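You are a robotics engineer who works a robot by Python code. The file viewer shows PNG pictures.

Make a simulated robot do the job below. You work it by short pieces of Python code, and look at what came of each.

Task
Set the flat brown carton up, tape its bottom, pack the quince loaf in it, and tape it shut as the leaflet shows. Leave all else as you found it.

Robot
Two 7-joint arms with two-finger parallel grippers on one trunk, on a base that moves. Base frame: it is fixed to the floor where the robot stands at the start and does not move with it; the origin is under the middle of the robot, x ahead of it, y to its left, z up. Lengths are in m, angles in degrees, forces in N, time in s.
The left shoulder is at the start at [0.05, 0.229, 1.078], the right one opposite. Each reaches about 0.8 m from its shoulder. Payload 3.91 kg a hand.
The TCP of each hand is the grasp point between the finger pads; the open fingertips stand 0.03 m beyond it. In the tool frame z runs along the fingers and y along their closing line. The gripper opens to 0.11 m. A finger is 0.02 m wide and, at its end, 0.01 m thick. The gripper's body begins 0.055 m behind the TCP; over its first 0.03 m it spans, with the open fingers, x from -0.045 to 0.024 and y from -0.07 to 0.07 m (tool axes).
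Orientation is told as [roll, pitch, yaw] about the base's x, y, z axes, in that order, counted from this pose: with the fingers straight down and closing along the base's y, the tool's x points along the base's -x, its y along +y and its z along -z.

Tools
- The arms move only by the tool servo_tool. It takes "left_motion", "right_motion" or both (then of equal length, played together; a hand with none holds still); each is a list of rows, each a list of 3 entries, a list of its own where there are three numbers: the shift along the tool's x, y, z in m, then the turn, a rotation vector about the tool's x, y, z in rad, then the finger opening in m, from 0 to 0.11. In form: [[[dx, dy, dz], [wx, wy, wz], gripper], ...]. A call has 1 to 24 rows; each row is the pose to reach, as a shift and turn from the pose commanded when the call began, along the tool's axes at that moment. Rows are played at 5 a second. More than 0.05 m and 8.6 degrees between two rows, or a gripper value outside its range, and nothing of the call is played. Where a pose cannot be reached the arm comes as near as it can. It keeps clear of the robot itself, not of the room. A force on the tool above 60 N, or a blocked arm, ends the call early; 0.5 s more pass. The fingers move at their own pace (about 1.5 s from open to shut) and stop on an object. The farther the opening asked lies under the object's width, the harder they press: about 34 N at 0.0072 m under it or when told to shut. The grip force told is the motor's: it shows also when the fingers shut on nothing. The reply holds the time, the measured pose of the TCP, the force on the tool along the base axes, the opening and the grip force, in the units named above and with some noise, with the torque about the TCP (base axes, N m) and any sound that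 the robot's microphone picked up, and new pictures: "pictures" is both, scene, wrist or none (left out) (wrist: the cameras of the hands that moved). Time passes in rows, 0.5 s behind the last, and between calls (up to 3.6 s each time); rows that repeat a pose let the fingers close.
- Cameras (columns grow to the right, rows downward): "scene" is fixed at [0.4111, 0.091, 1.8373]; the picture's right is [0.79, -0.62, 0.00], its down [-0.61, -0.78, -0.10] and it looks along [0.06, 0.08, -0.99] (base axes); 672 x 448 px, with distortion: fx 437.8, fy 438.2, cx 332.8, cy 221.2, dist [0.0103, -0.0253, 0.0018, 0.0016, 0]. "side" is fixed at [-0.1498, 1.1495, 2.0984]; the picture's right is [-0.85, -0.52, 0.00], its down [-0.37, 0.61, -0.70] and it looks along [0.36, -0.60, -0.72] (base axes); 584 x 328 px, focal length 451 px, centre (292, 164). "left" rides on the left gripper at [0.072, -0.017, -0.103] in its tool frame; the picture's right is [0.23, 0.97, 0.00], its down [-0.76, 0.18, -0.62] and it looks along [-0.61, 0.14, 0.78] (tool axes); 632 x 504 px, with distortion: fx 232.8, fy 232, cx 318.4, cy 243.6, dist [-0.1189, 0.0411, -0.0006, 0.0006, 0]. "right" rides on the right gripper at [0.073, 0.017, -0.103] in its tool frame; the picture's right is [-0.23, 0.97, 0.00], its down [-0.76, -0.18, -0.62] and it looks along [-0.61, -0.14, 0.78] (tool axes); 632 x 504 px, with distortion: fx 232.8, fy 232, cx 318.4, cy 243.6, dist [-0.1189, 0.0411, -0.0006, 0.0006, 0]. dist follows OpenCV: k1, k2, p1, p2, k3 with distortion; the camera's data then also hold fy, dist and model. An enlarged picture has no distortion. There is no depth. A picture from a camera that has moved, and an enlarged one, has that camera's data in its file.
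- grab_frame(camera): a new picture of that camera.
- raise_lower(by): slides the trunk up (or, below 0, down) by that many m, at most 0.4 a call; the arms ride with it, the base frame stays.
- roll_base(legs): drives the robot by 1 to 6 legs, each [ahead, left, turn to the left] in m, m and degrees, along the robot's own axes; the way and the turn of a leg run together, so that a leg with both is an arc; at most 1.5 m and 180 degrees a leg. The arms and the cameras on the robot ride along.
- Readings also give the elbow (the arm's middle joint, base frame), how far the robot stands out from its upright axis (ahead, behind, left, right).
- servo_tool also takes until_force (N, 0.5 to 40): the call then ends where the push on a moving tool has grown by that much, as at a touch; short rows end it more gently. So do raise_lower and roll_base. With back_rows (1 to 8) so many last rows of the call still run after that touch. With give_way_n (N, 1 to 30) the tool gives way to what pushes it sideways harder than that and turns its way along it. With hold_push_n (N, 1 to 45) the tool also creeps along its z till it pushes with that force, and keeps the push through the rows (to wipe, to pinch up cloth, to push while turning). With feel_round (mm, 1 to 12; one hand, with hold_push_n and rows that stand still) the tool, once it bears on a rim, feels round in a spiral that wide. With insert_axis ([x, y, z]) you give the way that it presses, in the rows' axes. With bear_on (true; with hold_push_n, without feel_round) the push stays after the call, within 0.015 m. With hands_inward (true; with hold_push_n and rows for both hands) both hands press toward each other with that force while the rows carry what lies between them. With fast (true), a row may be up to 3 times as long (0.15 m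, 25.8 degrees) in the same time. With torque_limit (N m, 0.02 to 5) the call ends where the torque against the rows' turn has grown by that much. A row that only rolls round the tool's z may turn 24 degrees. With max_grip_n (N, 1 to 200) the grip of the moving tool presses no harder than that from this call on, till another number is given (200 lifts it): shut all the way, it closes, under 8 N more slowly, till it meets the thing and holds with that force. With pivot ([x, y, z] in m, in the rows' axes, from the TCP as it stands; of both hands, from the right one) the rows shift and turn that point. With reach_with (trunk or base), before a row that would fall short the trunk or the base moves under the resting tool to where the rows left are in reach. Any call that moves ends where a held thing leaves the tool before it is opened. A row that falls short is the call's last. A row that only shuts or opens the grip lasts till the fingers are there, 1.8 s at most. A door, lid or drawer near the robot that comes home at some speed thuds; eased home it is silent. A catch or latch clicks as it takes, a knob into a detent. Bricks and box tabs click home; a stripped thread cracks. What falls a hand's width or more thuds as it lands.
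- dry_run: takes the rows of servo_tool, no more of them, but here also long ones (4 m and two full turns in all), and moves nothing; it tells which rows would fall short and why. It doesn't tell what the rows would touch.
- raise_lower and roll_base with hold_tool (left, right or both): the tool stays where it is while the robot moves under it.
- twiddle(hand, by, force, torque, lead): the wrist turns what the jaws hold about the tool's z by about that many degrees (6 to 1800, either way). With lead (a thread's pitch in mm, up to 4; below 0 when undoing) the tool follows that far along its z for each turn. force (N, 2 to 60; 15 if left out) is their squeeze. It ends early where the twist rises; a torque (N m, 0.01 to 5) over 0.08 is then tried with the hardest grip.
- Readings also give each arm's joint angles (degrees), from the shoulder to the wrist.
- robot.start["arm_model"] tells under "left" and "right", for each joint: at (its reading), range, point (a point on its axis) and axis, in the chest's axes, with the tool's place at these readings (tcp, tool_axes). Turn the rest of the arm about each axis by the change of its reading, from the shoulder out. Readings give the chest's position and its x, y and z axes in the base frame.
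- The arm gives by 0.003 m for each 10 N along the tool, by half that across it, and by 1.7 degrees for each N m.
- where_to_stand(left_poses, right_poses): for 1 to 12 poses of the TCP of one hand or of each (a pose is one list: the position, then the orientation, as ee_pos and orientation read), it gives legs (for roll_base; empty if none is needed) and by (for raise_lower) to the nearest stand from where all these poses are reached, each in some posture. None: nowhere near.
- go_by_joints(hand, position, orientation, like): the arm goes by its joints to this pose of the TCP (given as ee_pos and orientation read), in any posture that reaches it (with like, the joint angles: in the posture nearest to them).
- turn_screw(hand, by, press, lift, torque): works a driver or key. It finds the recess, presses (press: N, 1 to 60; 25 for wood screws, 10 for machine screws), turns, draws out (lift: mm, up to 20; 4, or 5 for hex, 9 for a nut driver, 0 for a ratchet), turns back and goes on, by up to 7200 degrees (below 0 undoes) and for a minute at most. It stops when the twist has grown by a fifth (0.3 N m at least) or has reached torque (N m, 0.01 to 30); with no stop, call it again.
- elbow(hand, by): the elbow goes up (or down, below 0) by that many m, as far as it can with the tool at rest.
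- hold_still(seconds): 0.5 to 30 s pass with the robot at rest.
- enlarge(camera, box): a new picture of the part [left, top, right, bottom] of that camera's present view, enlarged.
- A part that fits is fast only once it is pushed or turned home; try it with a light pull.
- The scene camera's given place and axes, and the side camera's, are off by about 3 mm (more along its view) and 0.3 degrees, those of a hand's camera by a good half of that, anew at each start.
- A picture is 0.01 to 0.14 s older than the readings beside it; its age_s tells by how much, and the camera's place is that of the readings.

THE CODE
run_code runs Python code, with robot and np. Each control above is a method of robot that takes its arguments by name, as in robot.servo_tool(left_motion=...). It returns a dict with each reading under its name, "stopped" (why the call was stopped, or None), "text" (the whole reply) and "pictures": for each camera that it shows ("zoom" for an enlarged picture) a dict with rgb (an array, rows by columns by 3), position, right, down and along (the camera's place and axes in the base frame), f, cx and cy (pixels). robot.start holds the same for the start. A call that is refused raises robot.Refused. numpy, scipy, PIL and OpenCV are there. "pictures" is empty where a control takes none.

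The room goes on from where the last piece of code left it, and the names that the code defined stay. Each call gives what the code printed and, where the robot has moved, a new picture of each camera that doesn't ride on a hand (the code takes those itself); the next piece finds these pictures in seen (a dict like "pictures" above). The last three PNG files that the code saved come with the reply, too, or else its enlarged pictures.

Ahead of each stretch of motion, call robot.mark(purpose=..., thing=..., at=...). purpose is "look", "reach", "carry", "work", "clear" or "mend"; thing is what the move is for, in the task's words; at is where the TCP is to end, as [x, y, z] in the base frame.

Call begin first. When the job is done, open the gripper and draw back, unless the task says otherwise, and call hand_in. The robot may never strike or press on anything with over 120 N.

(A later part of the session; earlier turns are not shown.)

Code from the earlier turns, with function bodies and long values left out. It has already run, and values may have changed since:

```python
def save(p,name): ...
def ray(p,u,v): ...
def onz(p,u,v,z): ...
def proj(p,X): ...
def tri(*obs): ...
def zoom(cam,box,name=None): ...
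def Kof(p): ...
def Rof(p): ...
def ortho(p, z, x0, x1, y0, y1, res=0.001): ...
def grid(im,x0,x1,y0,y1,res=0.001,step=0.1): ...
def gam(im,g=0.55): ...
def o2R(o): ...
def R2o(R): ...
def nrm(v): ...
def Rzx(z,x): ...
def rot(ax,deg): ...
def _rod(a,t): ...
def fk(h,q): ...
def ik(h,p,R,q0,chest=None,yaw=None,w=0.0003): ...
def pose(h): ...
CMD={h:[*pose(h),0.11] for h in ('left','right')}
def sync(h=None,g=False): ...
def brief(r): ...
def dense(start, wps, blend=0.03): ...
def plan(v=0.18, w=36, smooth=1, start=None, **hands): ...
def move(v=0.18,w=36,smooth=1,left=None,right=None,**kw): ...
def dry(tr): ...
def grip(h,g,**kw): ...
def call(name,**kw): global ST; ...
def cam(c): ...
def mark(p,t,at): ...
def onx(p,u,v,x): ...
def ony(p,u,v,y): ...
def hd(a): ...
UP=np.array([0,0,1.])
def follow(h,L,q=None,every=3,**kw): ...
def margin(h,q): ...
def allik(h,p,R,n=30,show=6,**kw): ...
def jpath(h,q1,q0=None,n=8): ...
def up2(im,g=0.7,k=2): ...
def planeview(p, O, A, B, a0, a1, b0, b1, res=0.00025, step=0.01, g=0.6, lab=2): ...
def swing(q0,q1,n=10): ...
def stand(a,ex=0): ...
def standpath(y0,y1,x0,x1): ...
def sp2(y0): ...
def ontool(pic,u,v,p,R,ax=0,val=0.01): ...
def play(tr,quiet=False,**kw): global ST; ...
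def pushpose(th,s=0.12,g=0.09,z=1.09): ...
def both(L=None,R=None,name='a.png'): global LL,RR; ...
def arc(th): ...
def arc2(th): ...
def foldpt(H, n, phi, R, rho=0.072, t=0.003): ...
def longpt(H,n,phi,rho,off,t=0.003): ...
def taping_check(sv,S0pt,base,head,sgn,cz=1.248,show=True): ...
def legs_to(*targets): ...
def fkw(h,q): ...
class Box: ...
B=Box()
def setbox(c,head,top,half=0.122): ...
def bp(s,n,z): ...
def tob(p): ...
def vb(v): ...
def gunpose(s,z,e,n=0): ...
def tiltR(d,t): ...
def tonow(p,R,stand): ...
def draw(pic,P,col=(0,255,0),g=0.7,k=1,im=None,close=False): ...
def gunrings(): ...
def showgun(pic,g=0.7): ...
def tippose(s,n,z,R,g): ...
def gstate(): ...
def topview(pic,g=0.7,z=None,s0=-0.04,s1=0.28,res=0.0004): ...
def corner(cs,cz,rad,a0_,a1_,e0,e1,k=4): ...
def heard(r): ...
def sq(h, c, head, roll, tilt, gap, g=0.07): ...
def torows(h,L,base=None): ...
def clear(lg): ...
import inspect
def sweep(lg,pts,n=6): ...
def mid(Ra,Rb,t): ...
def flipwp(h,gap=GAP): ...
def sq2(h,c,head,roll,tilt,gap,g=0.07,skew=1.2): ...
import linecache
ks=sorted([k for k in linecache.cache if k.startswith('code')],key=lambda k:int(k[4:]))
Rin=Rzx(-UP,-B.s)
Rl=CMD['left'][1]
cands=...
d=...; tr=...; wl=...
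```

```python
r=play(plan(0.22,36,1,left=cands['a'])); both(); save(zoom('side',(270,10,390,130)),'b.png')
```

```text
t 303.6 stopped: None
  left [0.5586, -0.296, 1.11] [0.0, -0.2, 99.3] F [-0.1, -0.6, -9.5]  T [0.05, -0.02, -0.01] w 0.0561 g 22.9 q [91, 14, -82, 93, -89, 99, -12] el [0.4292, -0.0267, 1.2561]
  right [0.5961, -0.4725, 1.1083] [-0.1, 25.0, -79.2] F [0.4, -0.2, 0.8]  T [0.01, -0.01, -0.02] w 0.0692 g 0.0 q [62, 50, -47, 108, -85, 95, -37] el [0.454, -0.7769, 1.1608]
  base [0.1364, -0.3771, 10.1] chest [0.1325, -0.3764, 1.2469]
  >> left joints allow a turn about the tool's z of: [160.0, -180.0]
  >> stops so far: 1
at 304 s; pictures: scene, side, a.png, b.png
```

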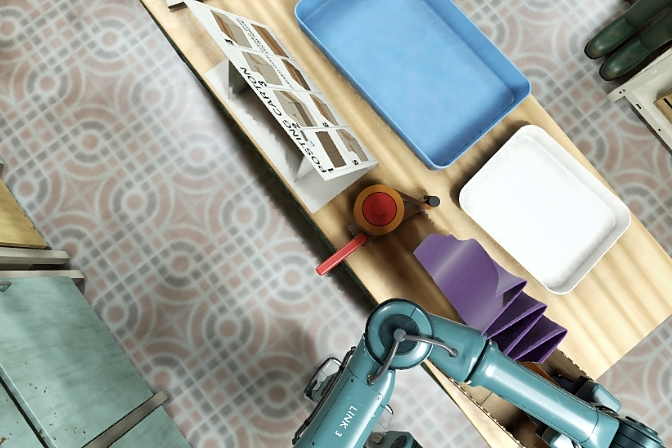

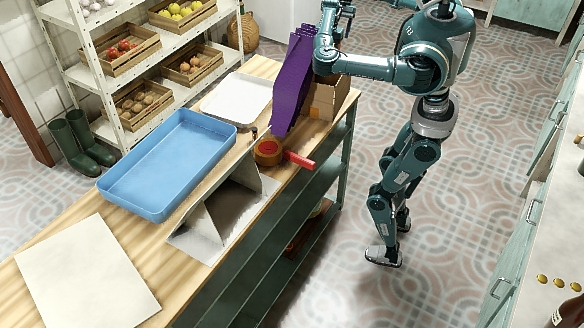

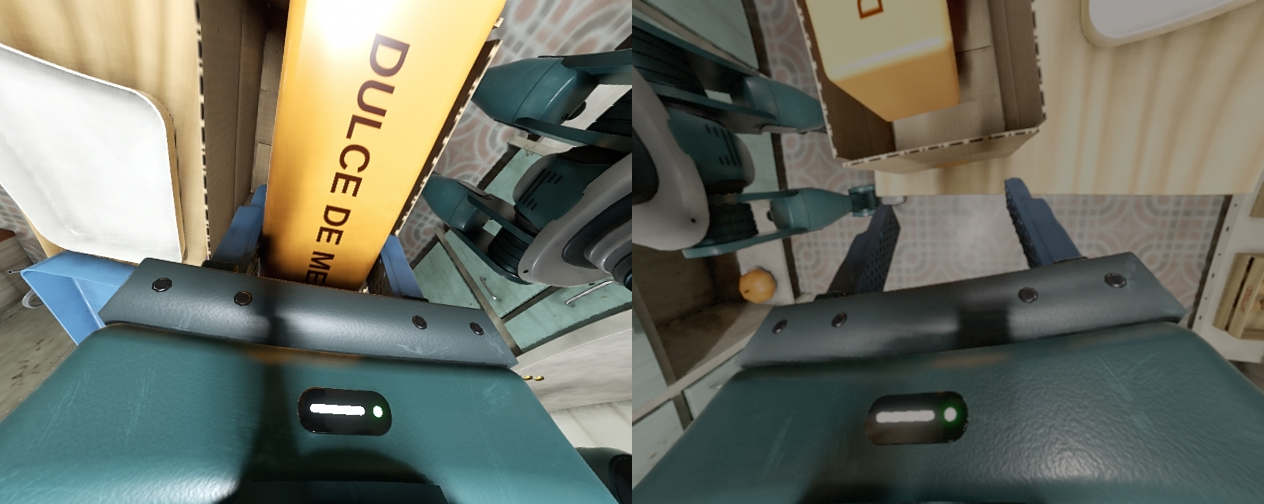

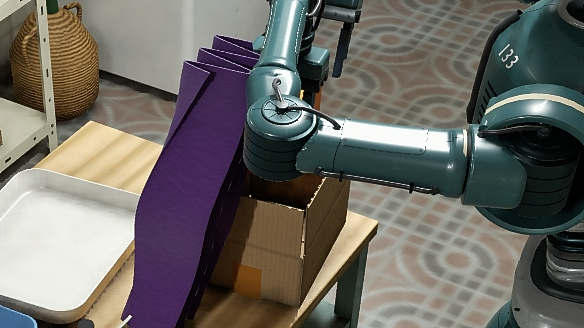

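```python
print('loaf bottom end',tob(onz(RR,888-632,121,1.056)).round(4),tob(onz(RR,959-632,104,1.056)).round(4))
print('flap',tob(onz(RR,850-632,165,1.039)).round(4),tob(onz(RR,1038-632,129,1.039)).round(4))
print('long',tob(onz(LL,199,50,1.04)).round(4),tob(onz(LL,209,240,1.04)).round(4),tob(onz(LL,498,45,1.04)).round(4),tob(onz(LL,397,228,1.04)).round(4),tob(onz(LL,372,288,1.039)).round(4))
save(topview(LL,0.8,1.039,res=0.0005),'a.png')
```

```text
loaf bottom end [0.0233 0.029  1.056 ] [ 0.0232 -0.0244  1.056 ]
flap [0.0021 0.0755 1.039 ] [-0.0011 -0.0811  1.039 ]
long [ 0.0557 -0.0857  1.04  ] [ 0.2046 -0.0857  1.04  ] [0.0127 0.087  1.04  ] [0.1502 0.0839 1.04  ] [0.2351 0.0931 1.039 ]
at 304 s; pictures: a.png
```

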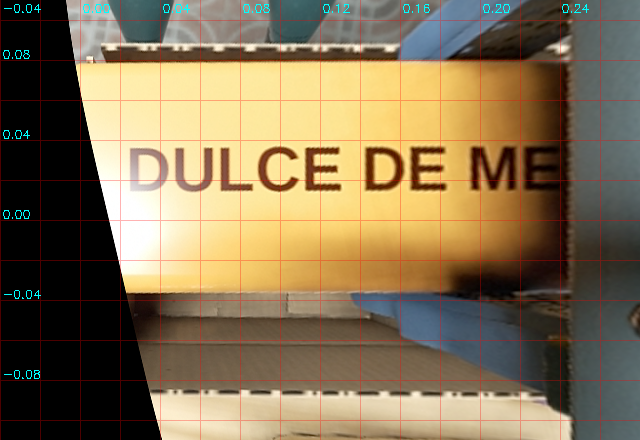

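```python
cc=B.c-0.001*B.s
tr=plan(0.14,36,1,left=[(cc+UP*0.921,Rin,0)]); d=dry(tr)
if 'every row' in d['text']:
    r=play(tr)
    if not r['stopped'] and r['left_ft_force'][2]<-7:
        r=move(0.02,36,0,left=[(cc+UP*0.902,Rin,0)],until_force=8)
both()
```

```text
8 rows; every row is in reach
t 305.6 stopped: None
  left [0.5577, -0.2965, 0.9228] [0.0, -0.2, 99.3] F [0.1, -0.4, -10.2]  T [0.02, -0.06, 0.02] w 0.0561 g 23.2 q [74, 13, -95, 88, -106, 82, -14] el [0.4186, -0.0358, 1.1649]
  right [0.5962, -0.4726, 1.1083] [-0.1, 25.0, -79.2] F [0.6, 0.4, 1.2]  T [-0.02, -0.01, -0.02] w 0.0692 g 0.1 q [62, 50, -47, 108, -85, 95, -37] el [0.454, -0.7769, 1.1608]
  base [0.1364, -0.3771, 10.1] chest [0.1327, -0.3766, 1.2469]
  >> left joints allow a turn about the tool's z of: [160.0, -210.0]
  >> stops so far: 1
ended in rows 0 5 of 5
t 307.1 stopped: stopped in row 5 (left hand): the force on the tool changed by as much as was asked; the commanded pose now lies on the row's line, as far along as the tool got
  left [0.5581, -0.2966, 0.9122] [-0.1, 0.1, 99.3] F [-0.5, -0.2, -7.4]  T [0.05, 0.01, -0.02] w 0.0559 g 23.7 q [73, 13, -95, 87, -106, 80, -15] el [0.4186, -0.034, 1.1555]
  right [0.5958, -0.4727, 1.1084] [-0.1, 25.0, -79.2] F [-0.1, 0.5, 0.0]  T [0.02, -0.03, -0.01] w 0.0692 g 0.1 q [62, 50, -47, 108, -85, 95, -37] el [0.454, -0.7769, 1.1608]
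  base [0.1365, -0.3771, 10.1] chest [0.1322, -0.3765, 1.2468]
  >> left joints allow a turn about the tool's z of: [160.0, -220.0]
  >> stops so far: 1
  >> stopped in row 5 (left hand): the force on the tool changed by as much as was asked; the commanded pose now lies on the row's line, as far along as the tool got
at 307 s; pictures: scene, side, a.png
```

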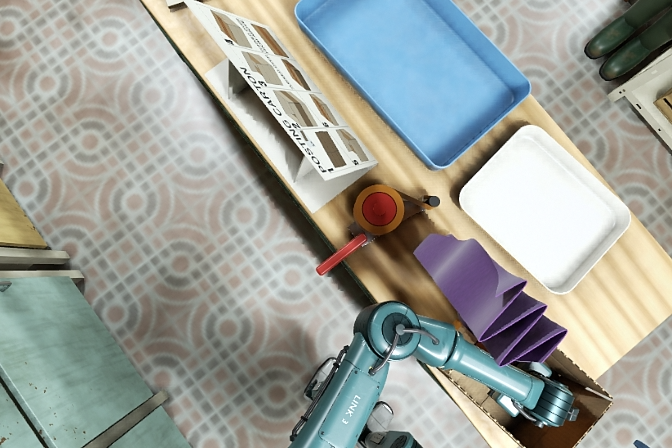

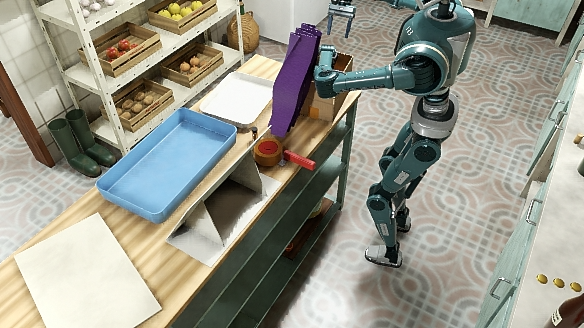

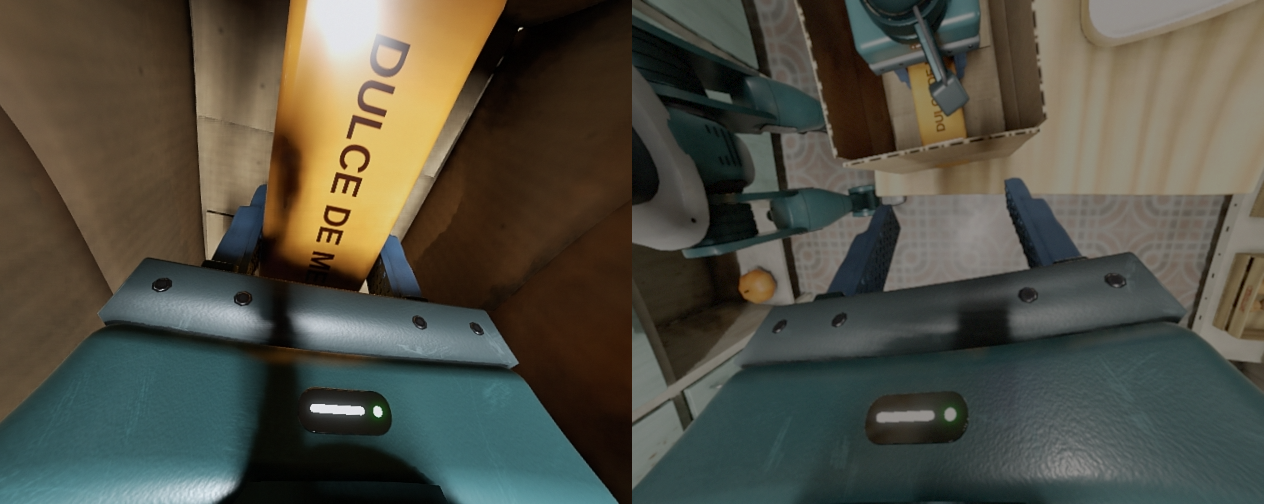

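```python
RH=Rzx(-UP,-B.n); R50=tiltR(B.s,50)
HRs=bp(0.003,0,0.956); HLs=bp(0.2405,-0.044,0.956)
offH=0.055*B.s-0.03*UP
pL0=longpt(HLs,-B.s,0,0.073,offH); pR0=foldpt(HRs,B.s,0,R50,rho=0.072)
print(tob(pL0).round(3),tob(pR0).round(3))
pr,Rr=CMD['right'][:2]
wl=[(cc+UP*1.0,Rin,0.072),(cc+UP*1.09,rot(UP,12)@Rin,0.072),(pL0+B.s*0.0+UP*0.038,rot(UP,72)@Rin,0.11),(pL0+B.s*0.018+UP*0.025,RH,0.11),(pL0+B.s*0.014,RH,0.11,0.3)]
wr=[(pr,Rr,0.0),(pr+(pR0-B.s*0.03-pr)*0.1,mid(Rr,R50,0.2),0.0),(pR0-B.s*0.03+UP*0.015,R50,0.0),(pR0-B.s*0.018,R50,0),(pR0-B.s*0.012,R50,0)]
tr=plan(0.17,41,1,left=wl,right=wr); d=dry(tr)
qL=follow('left',tr['left'],every=5); qR=follow('right',tr['right'],every=8)
if 'every row' in d['text']:
    mark('clear','quince loaf',cc+UP*1.09)
    r=play({'left':[(cc+UP*0.9095,Rin,0.0),(cc+UP*0.9095,Rin,0.072)]},max_grip_n=200)
    mark('reach','short top flaps',pL0)
    r=move(0.17,41,1,left=wl,right=wr); both(); save(zoom('side',(270,10,390,130)),'b.png')
```

```text
[ 0.188 -0.044  1.059] [-0.029  0.     1.04 ]
18 rows; every row is in reach
0 [ 0.558 -0.297  0.928] [  75   14  -94   89 -105   82  -15] 0.0 0.0 [ 0.419 -0.034  1.165]
5 [ 0.56  -0.296  1.086] [ 89  15 -83  93 -91  97   0] 0.0 0.0 [ 0.428 -0.028  1.242]
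10 [ 0.581 -0.249  1.095] [ 89  20 -82  91 -91  98  31] 0.0 0.0 [ 0.416 -0.001  1.246]
15 [ 0.589 -0.207  1.082] [ 88  26 -83  91 -92  97  63] 0.0 0.0 [0.401 0.025 1.238]
17 [ 0.59  -0.21   1.059] [ 86  25 -84  91 -94  94  64] 0.0 0.0 [0.402 0.024 1.227]
0 [ 0.596 -0.473  1.108] [ 62  49 -47 108 -85  95 -37] 0.0 0.0 [ 0.456 -0.779  1.159]
8 [ 0.593 -0.474  1.083] [ 51  54 -42 108 -80  83 -45] 0.0 0.0 [ 0.424 -0.803  1.137]
16 [ 0.586 -0.46   1.04 ] [ 39  54 -40 107 -75  71 -54] 0.0 0.0 [ 0.397 -0.809  1.108]
17 [ 0.586 -0.458  1.04 ] [ 39  54 -40 107 -76  71 -54] 0.0 0.0 [ 0.398 -0.808  1.107]
t 308.5 stopped: None
  left [0.5591, -0.2973, 0.909] [-0.1, 0.1, 99.3] F [1.3, 0.3, -0.2]  T [-0.01, 0.02, -0.01] w 0.0718 g 0.0 q [73, 13, -95, 87, -106, 80, -16] el [0.4172, -0.0369, 1.1555]
  right [0.5956, -0.4727, 1.1085] [-0.1, 25.0, -79.2] F [-0.2, 0.1, 0.0]  T [-0.02, -0.01, 0.0] w 0.0692 g 0.0 q [62, 50, -47, 108, -85, 95, -37] el [0.454, -0.7769, 1.1608]
  base [0.1364, -0.3771, 10.1] chest [0.1325, -0.3753, 1.2463]
  >> left joints allow a turn about the tool's z of: [150.0, -220.0]
  >> stops so far: 1
t 312.6 stopped: None
  left [0.5889, -0.2104, 1.0584] [0.0, 0.0, -170.7] F [0.5, 0.8, -0.6]  T [-0.03, -0.01, -0.02] w 0.1089 g 0.1 q [85, 25, -83, 91, -94, 95, 65] el [0.4007, 0.0241, 1.2238]
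  right [0.5873, -0.458, 1.0421] [-0.2, 49.8, -81.0] F [-0.3, -0.8, 0.4]  T [0.02, -0.03, 0.02] w 0.0001 g 26.5 q [39, 54, -40, 107, -75, 71, -54] el [0.3982, -0.809, 1.1101]
  base [0.1364, -0.3771, 10.1] chest [0.1325, -0.3753, 1.2463]
  >> left joints allow a turn about the tool's z of: [230.0, -110.0]
  >> right joints allow a turn about the tool's z of: [230.0, -120.0]
  >> stops so far: 1
at 313 s; pictures: scene, side, a.png, b.png
```

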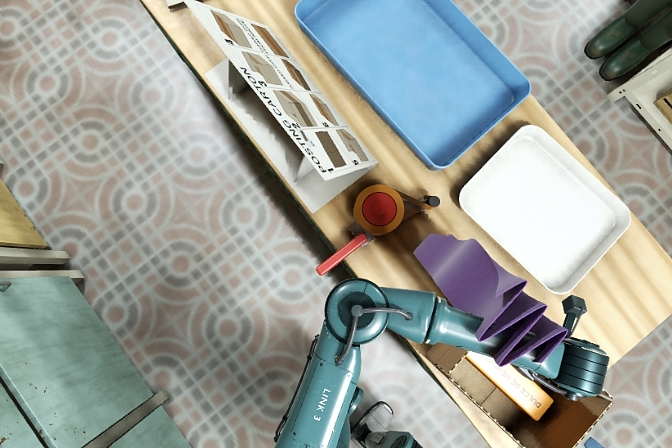

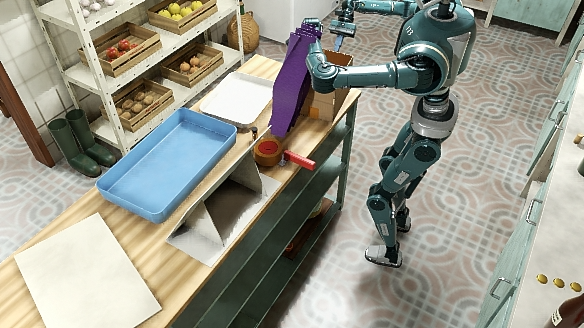

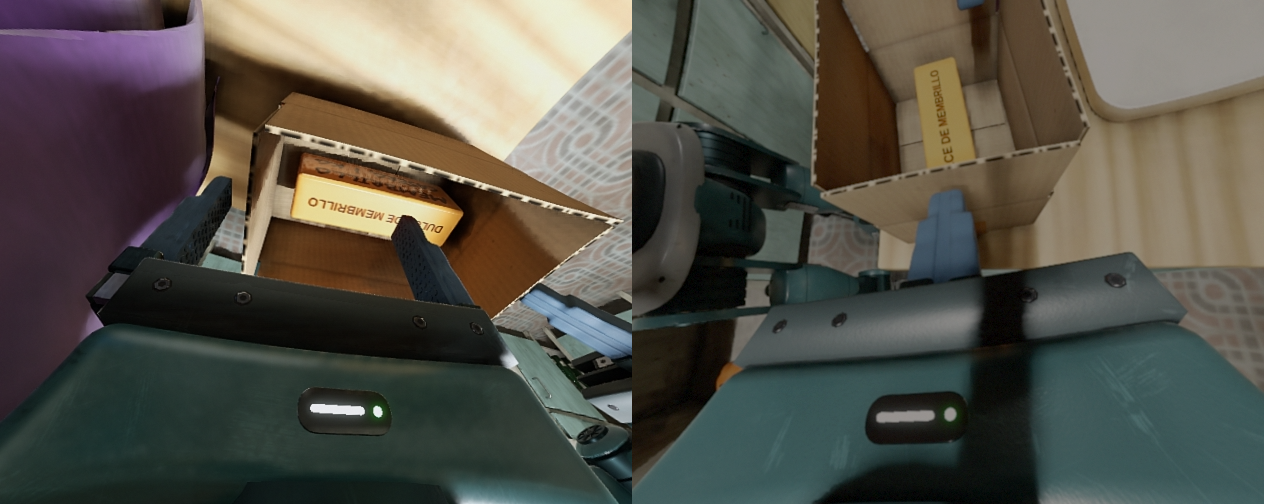

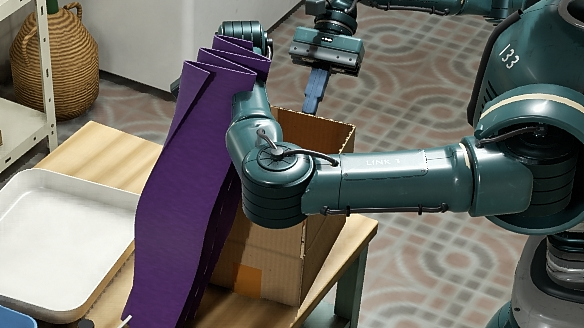

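```python
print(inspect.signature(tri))
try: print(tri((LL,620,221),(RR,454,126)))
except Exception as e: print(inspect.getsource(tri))
save(np.vstack([topview(LL,0.8,1.040,res=0.0005),topview(RR,0.6,1.040,res=0.0005)]),'a.png')
fl=[0,0,8,20,35,50,65,78,90]; fr=[0,15,30,45,60,75,90,90,90]
wl=[(longpt(HLs,-B.s,f,0.073-0.009*f/90,offH)+(B.s*0.008 if i==0 else 0),RH,0.11) for i,f in enumerate(fl)]
wr=[(foldpt(HRs,B.s,f,R50,rho=0.072-0.004*min(f,60)/60),R50,0) for f in fr]
tr=plan(0.05,36,1,left=wl,right=wr); d=dry(tr)
print(tob(wl[-1][0]),tob(wr[-1][0]))
```

```text
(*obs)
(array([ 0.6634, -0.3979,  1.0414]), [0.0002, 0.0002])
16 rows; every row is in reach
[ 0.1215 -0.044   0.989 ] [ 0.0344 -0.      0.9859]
at 313 s; pictures: scene, side, a.png
```

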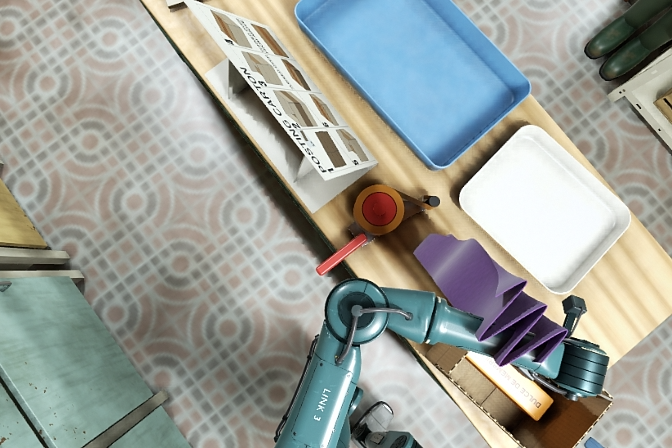

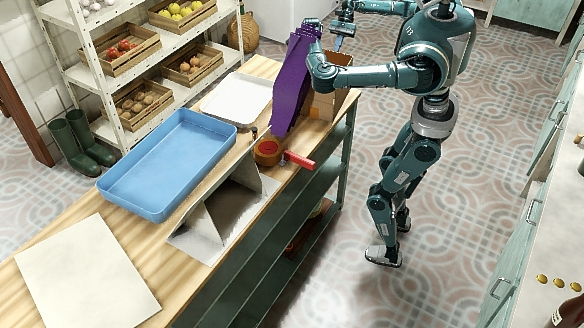

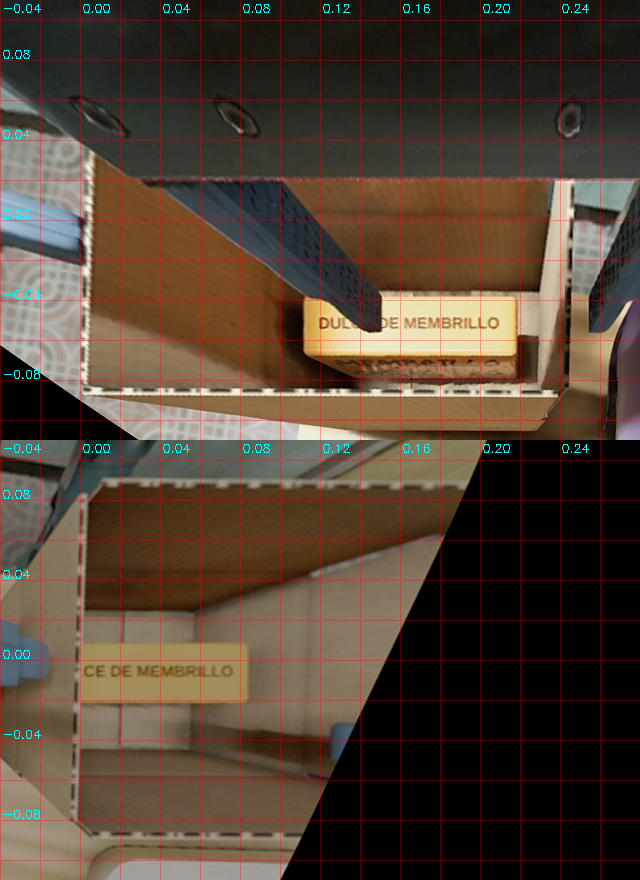

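```python
mark('work','short top flaps',wl[-1][0])
r=play(tr); print(vb(r['left_ft_force']).round(1),vb(r['right_ft_force']).round(1),tob(r['left_ee_pos']).round(4),tob(r['right_ee_pos']).round(4))
both(); save(zoom('side',(270,10,390,130)),'b.png')
```

```text
t 316.7 stopped: None
  left [0.6033, -0.291, 0.9916] [0.2, 0.2, -170.8] F [-0.8, 0.8, 7.2]  T [0.0, 0.01, 0.03] w 0.1086 g 0.0 q [80, 11, -88, 81, -100, 88, 68] el [0.4302, -0.044, 1.1905]
  right [0.5742, -0.3841, 0.9874] [-0.1, 49.8, -81.0] F [-0.6, 0.7, -0.1]  T [-0.01, -0.02, 0.01] w 0.0001 g 26.9 q [38, 43, -48, 105, -87, 64, -50] el [0.4156, -0.7592, 1.0729]
  base [0.1364, -0.3771, 10.1] chest [0.132, -0.3754, 1.2463]
  >> left joints allow a turn about the tool's z of: [240.0, -120.0]
  >> right joints allow a turn about the tool's z of: [220.0, -120.0]
  >> stops so far: 1
[0.9 0.7 7.2] [ 0.8  0.5 -0.1] [ 0.1204 -0.0444  0.9916] [ 0.0332 -0.0006  0.9874]
at 317 s; pictures: scene, side, a.png, b.png
```

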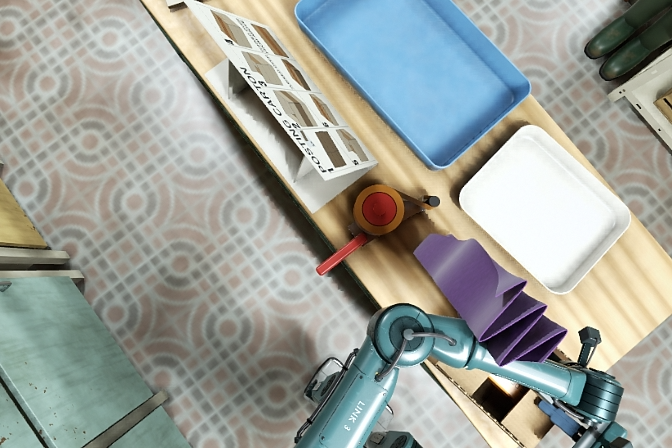

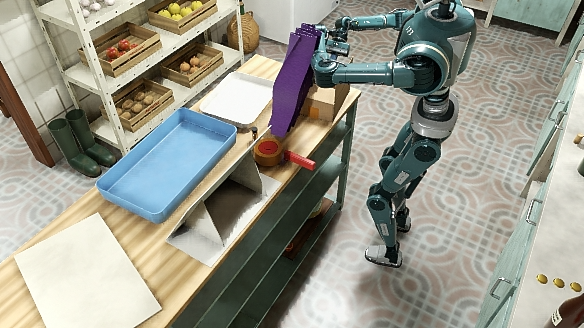

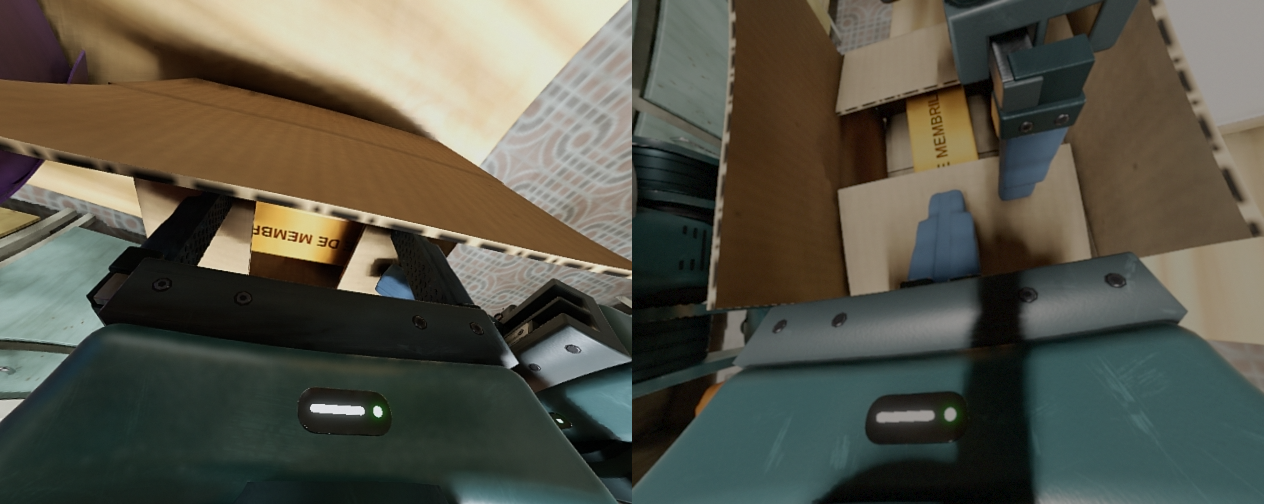

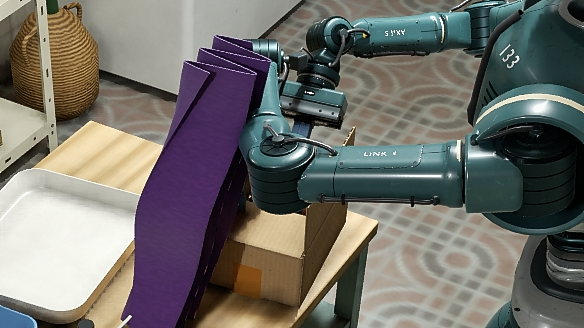

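```python
offN=0.03*R50[:,2]-0.01*R50[:,0]-0.008*B.n
HN=bp(0.037,0.0845,0.958)
pN=longpt(HN,-B.n,0,0.074,offN); print(tob(pN).round(3))
pH=CMD['left'][0]-UP*0.003
wr=[(bp(-0.005,0.01,1.012),R50,0),(bp(-0.042,0.06,1.04),R50,0),(bp(-0.04,0.105,1.054),R50,0),(bp(-0.01,0.114,pN[2]),R50,0),(pN+B.n*0.012,R50,0)]
wr2=[(longpt(HN,-B.n,f,rho,offN),R50,0,0.3) for f,rho in ((0,0.074),(10,0.072),(22,0.070),(36,0.068),(50,0.067),(63,0.067),(76,0.066),(89,0.066))]
W=wr+wr2
tr=plan(0.13,36,1,left=[(pH,RH,0.11)]*len(W),right=W); d=dry(tr)
if 'every row' in d['text']:
    mark('work','near long top flap',W[-1][0])
    r=play(tr); print(vb(r['left_ft_force']).round(1),vb(r['right_ft_force']).round(1),tob(r['left_ee_pos']).round(4),tob(r['right_ee_pos']).round(4))
    both(); save(zoom('side',(270,10,390,130)),'b.png')
```

```text
[0.02  0.095 1.059]
22 rows; every row is in reach
t 321.5 stopped: None
  left [0.6022, -0.2906, 0.9846] [0.0, 0.2, -170.7] F [0.1, 0.0, -0.2]  T [-0.01, -0.01, 0.01] w 0.1088 g 0.1 q [79, 11, -88, 80, -100, 88, 68] el [0.4288, -0.0443, 1.188]
  right [0.5535, -0.4, 0.9936] [0.6, 50.2, -80.5] F [2.0, 0.5, 4.9]  T [0.11, -0.09, -0.08] w 0.0001 g 26.3 q [35, 48, -46, 111, -87, 62, -48] el [0.3995, -0.783, 1.0776]
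  base [0.1364, -0.3771, 10.1] chest [0.1325, -0.3753, 1.2463]
  >> left joints allow a turn about the tool's z of: [240.0, -120.0]
  >> right joints allow a turn about the tool's z of: [220.0, -120.0]
  >> stops so far: 1
[-0.  -0.1 -0.2] [ 0.2 -2.1  4.9] [ 0.1209 -0.0433  0.9846] [0.0208 0.0224 0.9936]
at 322 s; pictures: scene, side, a.png, b.png
```

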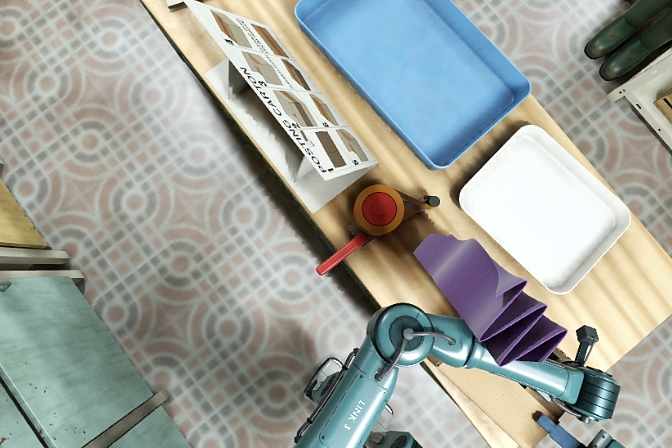

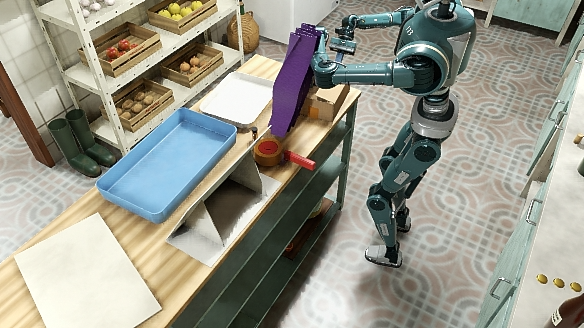

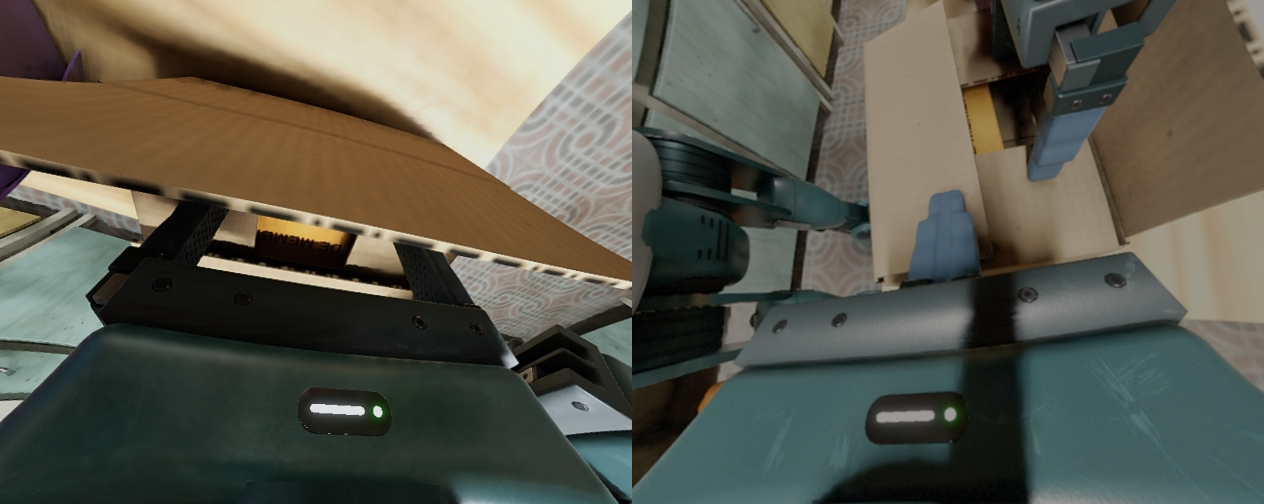

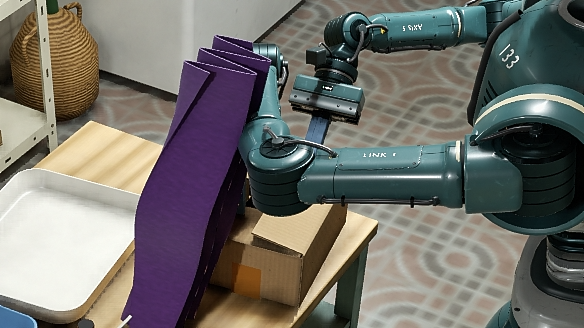

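```python
offF=0.01*B.n-0.03*UP; HF=bp(0.135,-0.0845,0.958)
pF=longpt(HF,B.n,0,0.074,offF); print(tob(pF).round(3))
W=[(bp(0.125,-0.046,1.075),RH,0.11),(bp(0.13,-0.065,1.09),RH,0.06),(bp(0.135,-0.112,1.088),RH,0.045),(pF-B.n*0.016,RH,0.045,0.3)]+[(longpt(HF,B.n,f,rho,offF),RH,0.045,0.3) for f,rho in ((0,0.074),(10,0.072),(22,0.070),(36,0.068),(50,0.067),(63,0.067),(76,0.066),(91,0.066))]+[(None,None,None,0.2)]
pr=CMD['right'][0]-UP*0.004
tr=plan(0.15,36,1,left=W,right=[(pr,R50,0)]*len(W)); d=dry(tr)
if 'every row' in d['text']:
    mark('work','far long top flap',W[-2][0])
    r=play(tr); print(vb(r['left_ft_force']).round(1),vb(r['right_ft_force']).round(1),tob(r['left_ee_pos']).round(4),tob(r['right_ee_pos']).round(4))
    both(); save(zoom('side',(270,10,390,130)),'b.png')
    save(np.vstack([topview(LL,0.8,0.96,res=0.0005),topview(RR,0.6,0.96,res=0.0005)]),'c.png')
```

```text
[ 0.135 -0.098  1.062]
21 rows; every row is in reach
t 325.9 stopped: None
  left [0.583, -0.2808, 0.9913] [0.0, -0.2, -170.8] F [-2.2, -0.8, 4.8]  T [-0.08, 0.12, 0.01] w 0.0453 g 0.1 q [79, 15, -88, 87, -100, 89, 70] el [0.4241, -0.0267, 1.1902]
  right [0.551, -0.4002, 0.9886] [0.4, 50.3, -80.5] F [-0.4, -0.2, 4.0]  T [0.07, 0.02, 0.0] w 0.0001 g 26.2 q [34, 48, -46, 111, -87, 62, -49] el [0.3944, -0.7881, 1.073]
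  base [0.1364, -0.3771, 10.1] chest [0.1313, -0.3752, 1.247]
  >> left joints allow a turn about the tool's z of: [240.0, -100.0]
  >> right joints allow a turn about the tool's z of: [220.0, -120.0]
  >> stops so far: 1
[-0.4  2.3  4.8] [-0.1  0.4  4. ] [ 0.1337 -0.026   0.9913] [0.021  0.0249 0.9886]
at 326 s; pictures: scene, side, a.png, b.png, c.png
```

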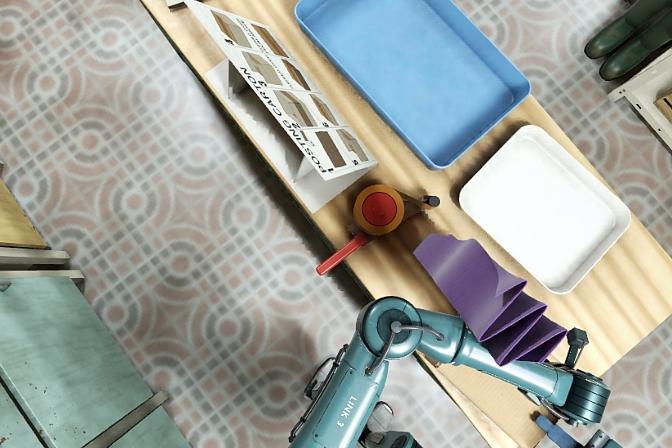

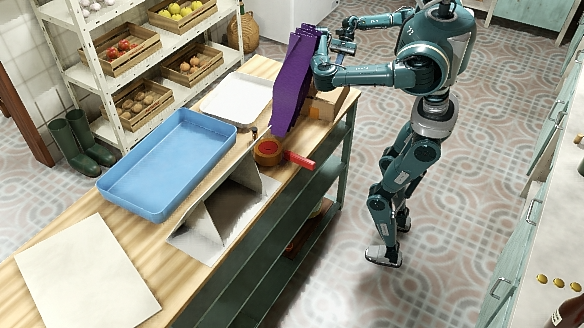

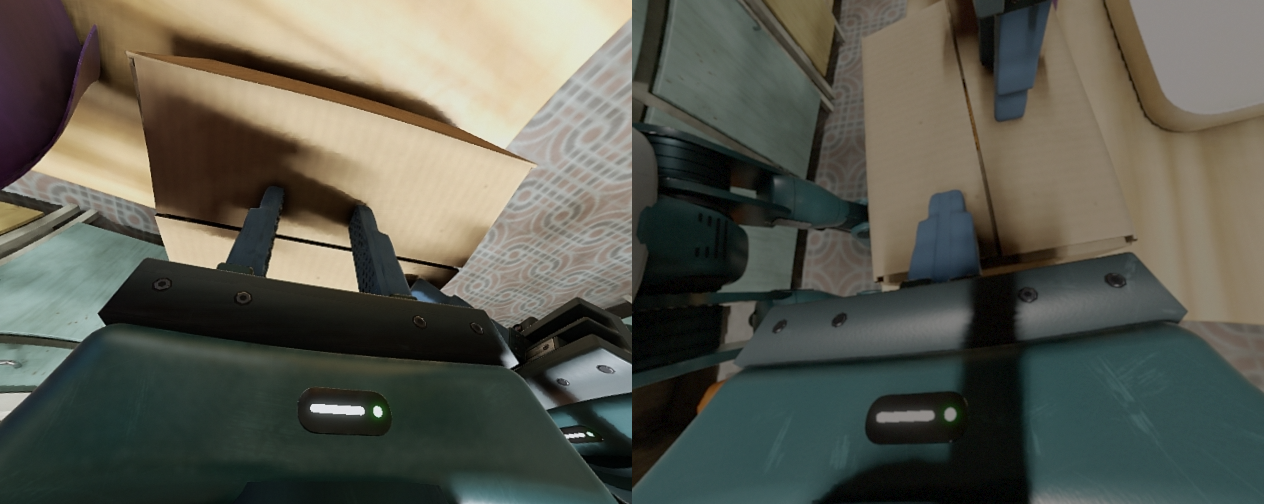

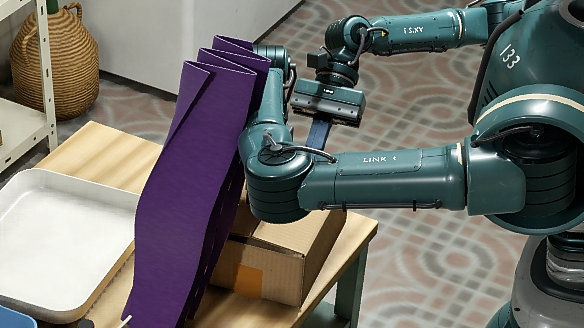

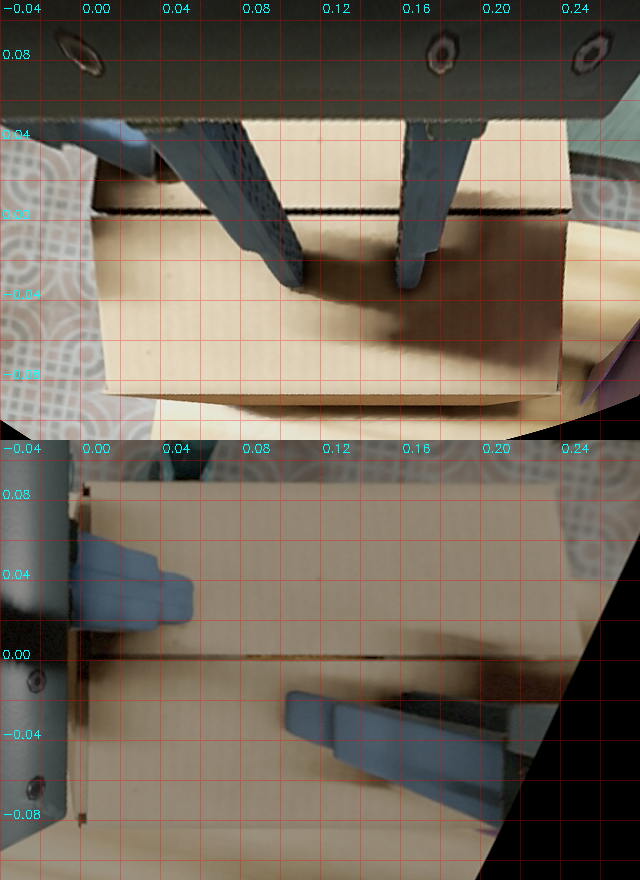

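```python
pl=CMD['left'][0]-UP*0.006; pr=CMD['right'][0]-UP*0.007
mark('work','long top flaps',pl)
r=move(0.02,36,1,left=[(pl,RH,0.045)],right=[(pr,R50,0)]); print(vb(r['left_ft_force']).round(1),vb(r['right_ft_force']).round(1),tob(r['left_ee_pos']).round(4),tob(r['right_ee_pos']).round(4))
both(); save(np.vstack([topview(LL,0.8,0.956,res=0.0004),topview(RR,0.6,0.956,res=0.0004)]),'c.png')
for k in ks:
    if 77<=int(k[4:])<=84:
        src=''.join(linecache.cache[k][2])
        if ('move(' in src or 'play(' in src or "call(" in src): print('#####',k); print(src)
```

```text
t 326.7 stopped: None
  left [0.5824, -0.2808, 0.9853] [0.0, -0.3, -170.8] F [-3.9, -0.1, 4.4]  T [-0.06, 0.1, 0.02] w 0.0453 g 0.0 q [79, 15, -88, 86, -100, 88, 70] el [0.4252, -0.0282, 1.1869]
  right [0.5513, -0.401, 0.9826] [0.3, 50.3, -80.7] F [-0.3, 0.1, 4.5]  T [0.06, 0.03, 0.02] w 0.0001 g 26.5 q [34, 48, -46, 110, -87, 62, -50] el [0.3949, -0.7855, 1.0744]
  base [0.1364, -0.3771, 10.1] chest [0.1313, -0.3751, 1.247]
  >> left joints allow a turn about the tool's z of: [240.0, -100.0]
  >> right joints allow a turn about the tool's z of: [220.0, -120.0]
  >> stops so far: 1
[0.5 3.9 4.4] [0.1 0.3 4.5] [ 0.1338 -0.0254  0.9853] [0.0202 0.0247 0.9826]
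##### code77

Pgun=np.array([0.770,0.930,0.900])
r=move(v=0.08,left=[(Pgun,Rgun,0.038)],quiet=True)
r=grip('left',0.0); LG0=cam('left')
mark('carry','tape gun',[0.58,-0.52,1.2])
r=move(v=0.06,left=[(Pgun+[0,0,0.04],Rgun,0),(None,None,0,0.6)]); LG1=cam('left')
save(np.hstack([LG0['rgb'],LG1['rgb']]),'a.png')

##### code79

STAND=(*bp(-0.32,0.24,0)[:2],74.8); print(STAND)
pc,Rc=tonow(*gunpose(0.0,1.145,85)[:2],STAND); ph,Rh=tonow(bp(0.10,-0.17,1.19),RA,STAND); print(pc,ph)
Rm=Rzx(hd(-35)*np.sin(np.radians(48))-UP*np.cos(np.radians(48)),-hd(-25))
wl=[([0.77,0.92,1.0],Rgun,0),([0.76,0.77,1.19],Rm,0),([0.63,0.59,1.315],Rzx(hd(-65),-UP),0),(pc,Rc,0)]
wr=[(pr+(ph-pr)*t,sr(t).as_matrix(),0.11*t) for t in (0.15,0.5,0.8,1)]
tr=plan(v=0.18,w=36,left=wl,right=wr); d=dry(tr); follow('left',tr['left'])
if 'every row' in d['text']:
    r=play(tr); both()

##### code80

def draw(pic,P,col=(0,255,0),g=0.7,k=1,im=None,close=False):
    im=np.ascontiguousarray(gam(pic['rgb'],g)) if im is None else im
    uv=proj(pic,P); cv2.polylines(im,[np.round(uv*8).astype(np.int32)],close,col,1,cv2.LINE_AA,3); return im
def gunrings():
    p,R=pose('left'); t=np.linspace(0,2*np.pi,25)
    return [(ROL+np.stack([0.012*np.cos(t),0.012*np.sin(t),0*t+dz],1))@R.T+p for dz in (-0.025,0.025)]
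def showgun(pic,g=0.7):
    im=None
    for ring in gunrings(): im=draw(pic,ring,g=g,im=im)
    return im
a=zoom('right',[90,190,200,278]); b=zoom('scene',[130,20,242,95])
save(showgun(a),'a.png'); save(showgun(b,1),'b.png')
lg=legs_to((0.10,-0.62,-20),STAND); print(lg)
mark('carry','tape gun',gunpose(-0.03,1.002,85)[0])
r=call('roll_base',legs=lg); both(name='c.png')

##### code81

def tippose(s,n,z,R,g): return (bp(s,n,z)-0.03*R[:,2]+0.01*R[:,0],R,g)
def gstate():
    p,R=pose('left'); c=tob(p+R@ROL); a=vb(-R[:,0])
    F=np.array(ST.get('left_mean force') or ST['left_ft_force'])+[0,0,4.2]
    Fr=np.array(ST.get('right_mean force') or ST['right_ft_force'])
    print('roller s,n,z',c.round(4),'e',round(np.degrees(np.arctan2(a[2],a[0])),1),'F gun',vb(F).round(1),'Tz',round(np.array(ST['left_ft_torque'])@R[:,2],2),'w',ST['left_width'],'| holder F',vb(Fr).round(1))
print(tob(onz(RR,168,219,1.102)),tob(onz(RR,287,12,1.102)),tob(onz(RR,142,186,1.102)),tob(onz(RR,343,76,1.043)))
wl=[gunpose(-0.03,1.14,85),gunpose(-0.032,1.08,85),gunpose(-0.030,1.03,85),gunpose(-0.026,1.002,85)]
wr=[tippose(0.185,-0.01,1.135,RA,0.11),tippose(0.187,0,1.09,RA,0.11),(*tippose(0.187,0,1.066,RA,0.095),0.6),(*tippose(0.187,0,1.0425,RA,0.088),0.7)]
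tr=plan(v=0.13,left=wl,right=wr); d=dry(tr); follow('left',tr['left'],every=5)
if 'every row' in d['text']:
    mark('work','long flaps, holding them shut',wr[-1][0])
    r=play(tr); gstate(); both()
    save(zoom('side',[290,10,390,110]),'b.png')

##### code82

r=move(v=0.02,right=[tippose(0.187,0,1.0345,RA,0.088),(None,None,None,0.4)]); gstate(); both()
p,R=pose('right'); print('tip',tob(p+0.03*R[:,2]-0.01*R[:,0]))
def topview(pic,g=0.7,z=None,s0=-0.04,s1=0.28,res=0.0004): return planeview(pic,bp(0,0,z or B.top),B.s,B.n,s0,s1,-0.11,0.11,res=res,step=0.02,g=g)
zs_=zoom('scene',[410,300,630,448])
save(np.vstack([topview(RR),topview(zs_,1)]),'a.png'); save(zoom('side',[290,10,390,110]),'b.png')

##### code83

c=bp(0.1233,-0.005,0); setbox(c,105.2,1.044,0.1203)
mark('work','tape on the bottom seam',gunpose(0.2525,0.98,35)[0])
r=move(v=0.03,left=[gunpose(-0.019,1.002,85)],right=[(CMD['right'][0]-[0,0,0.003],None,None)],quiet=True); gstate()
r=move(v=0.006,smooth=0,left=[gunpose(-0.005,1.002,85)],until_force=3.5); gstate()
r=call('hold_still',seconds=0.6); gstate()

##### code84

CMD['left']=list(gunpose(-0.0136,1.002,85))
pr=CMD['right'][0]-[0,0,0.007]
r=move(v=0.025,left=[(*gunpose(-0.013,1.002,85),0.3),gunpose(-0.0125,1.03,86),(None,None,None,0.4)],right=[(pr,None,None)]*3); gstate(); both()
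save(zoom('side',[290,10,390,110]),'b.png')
at 327 s; pictures: scene, side, a.png, c.png
```

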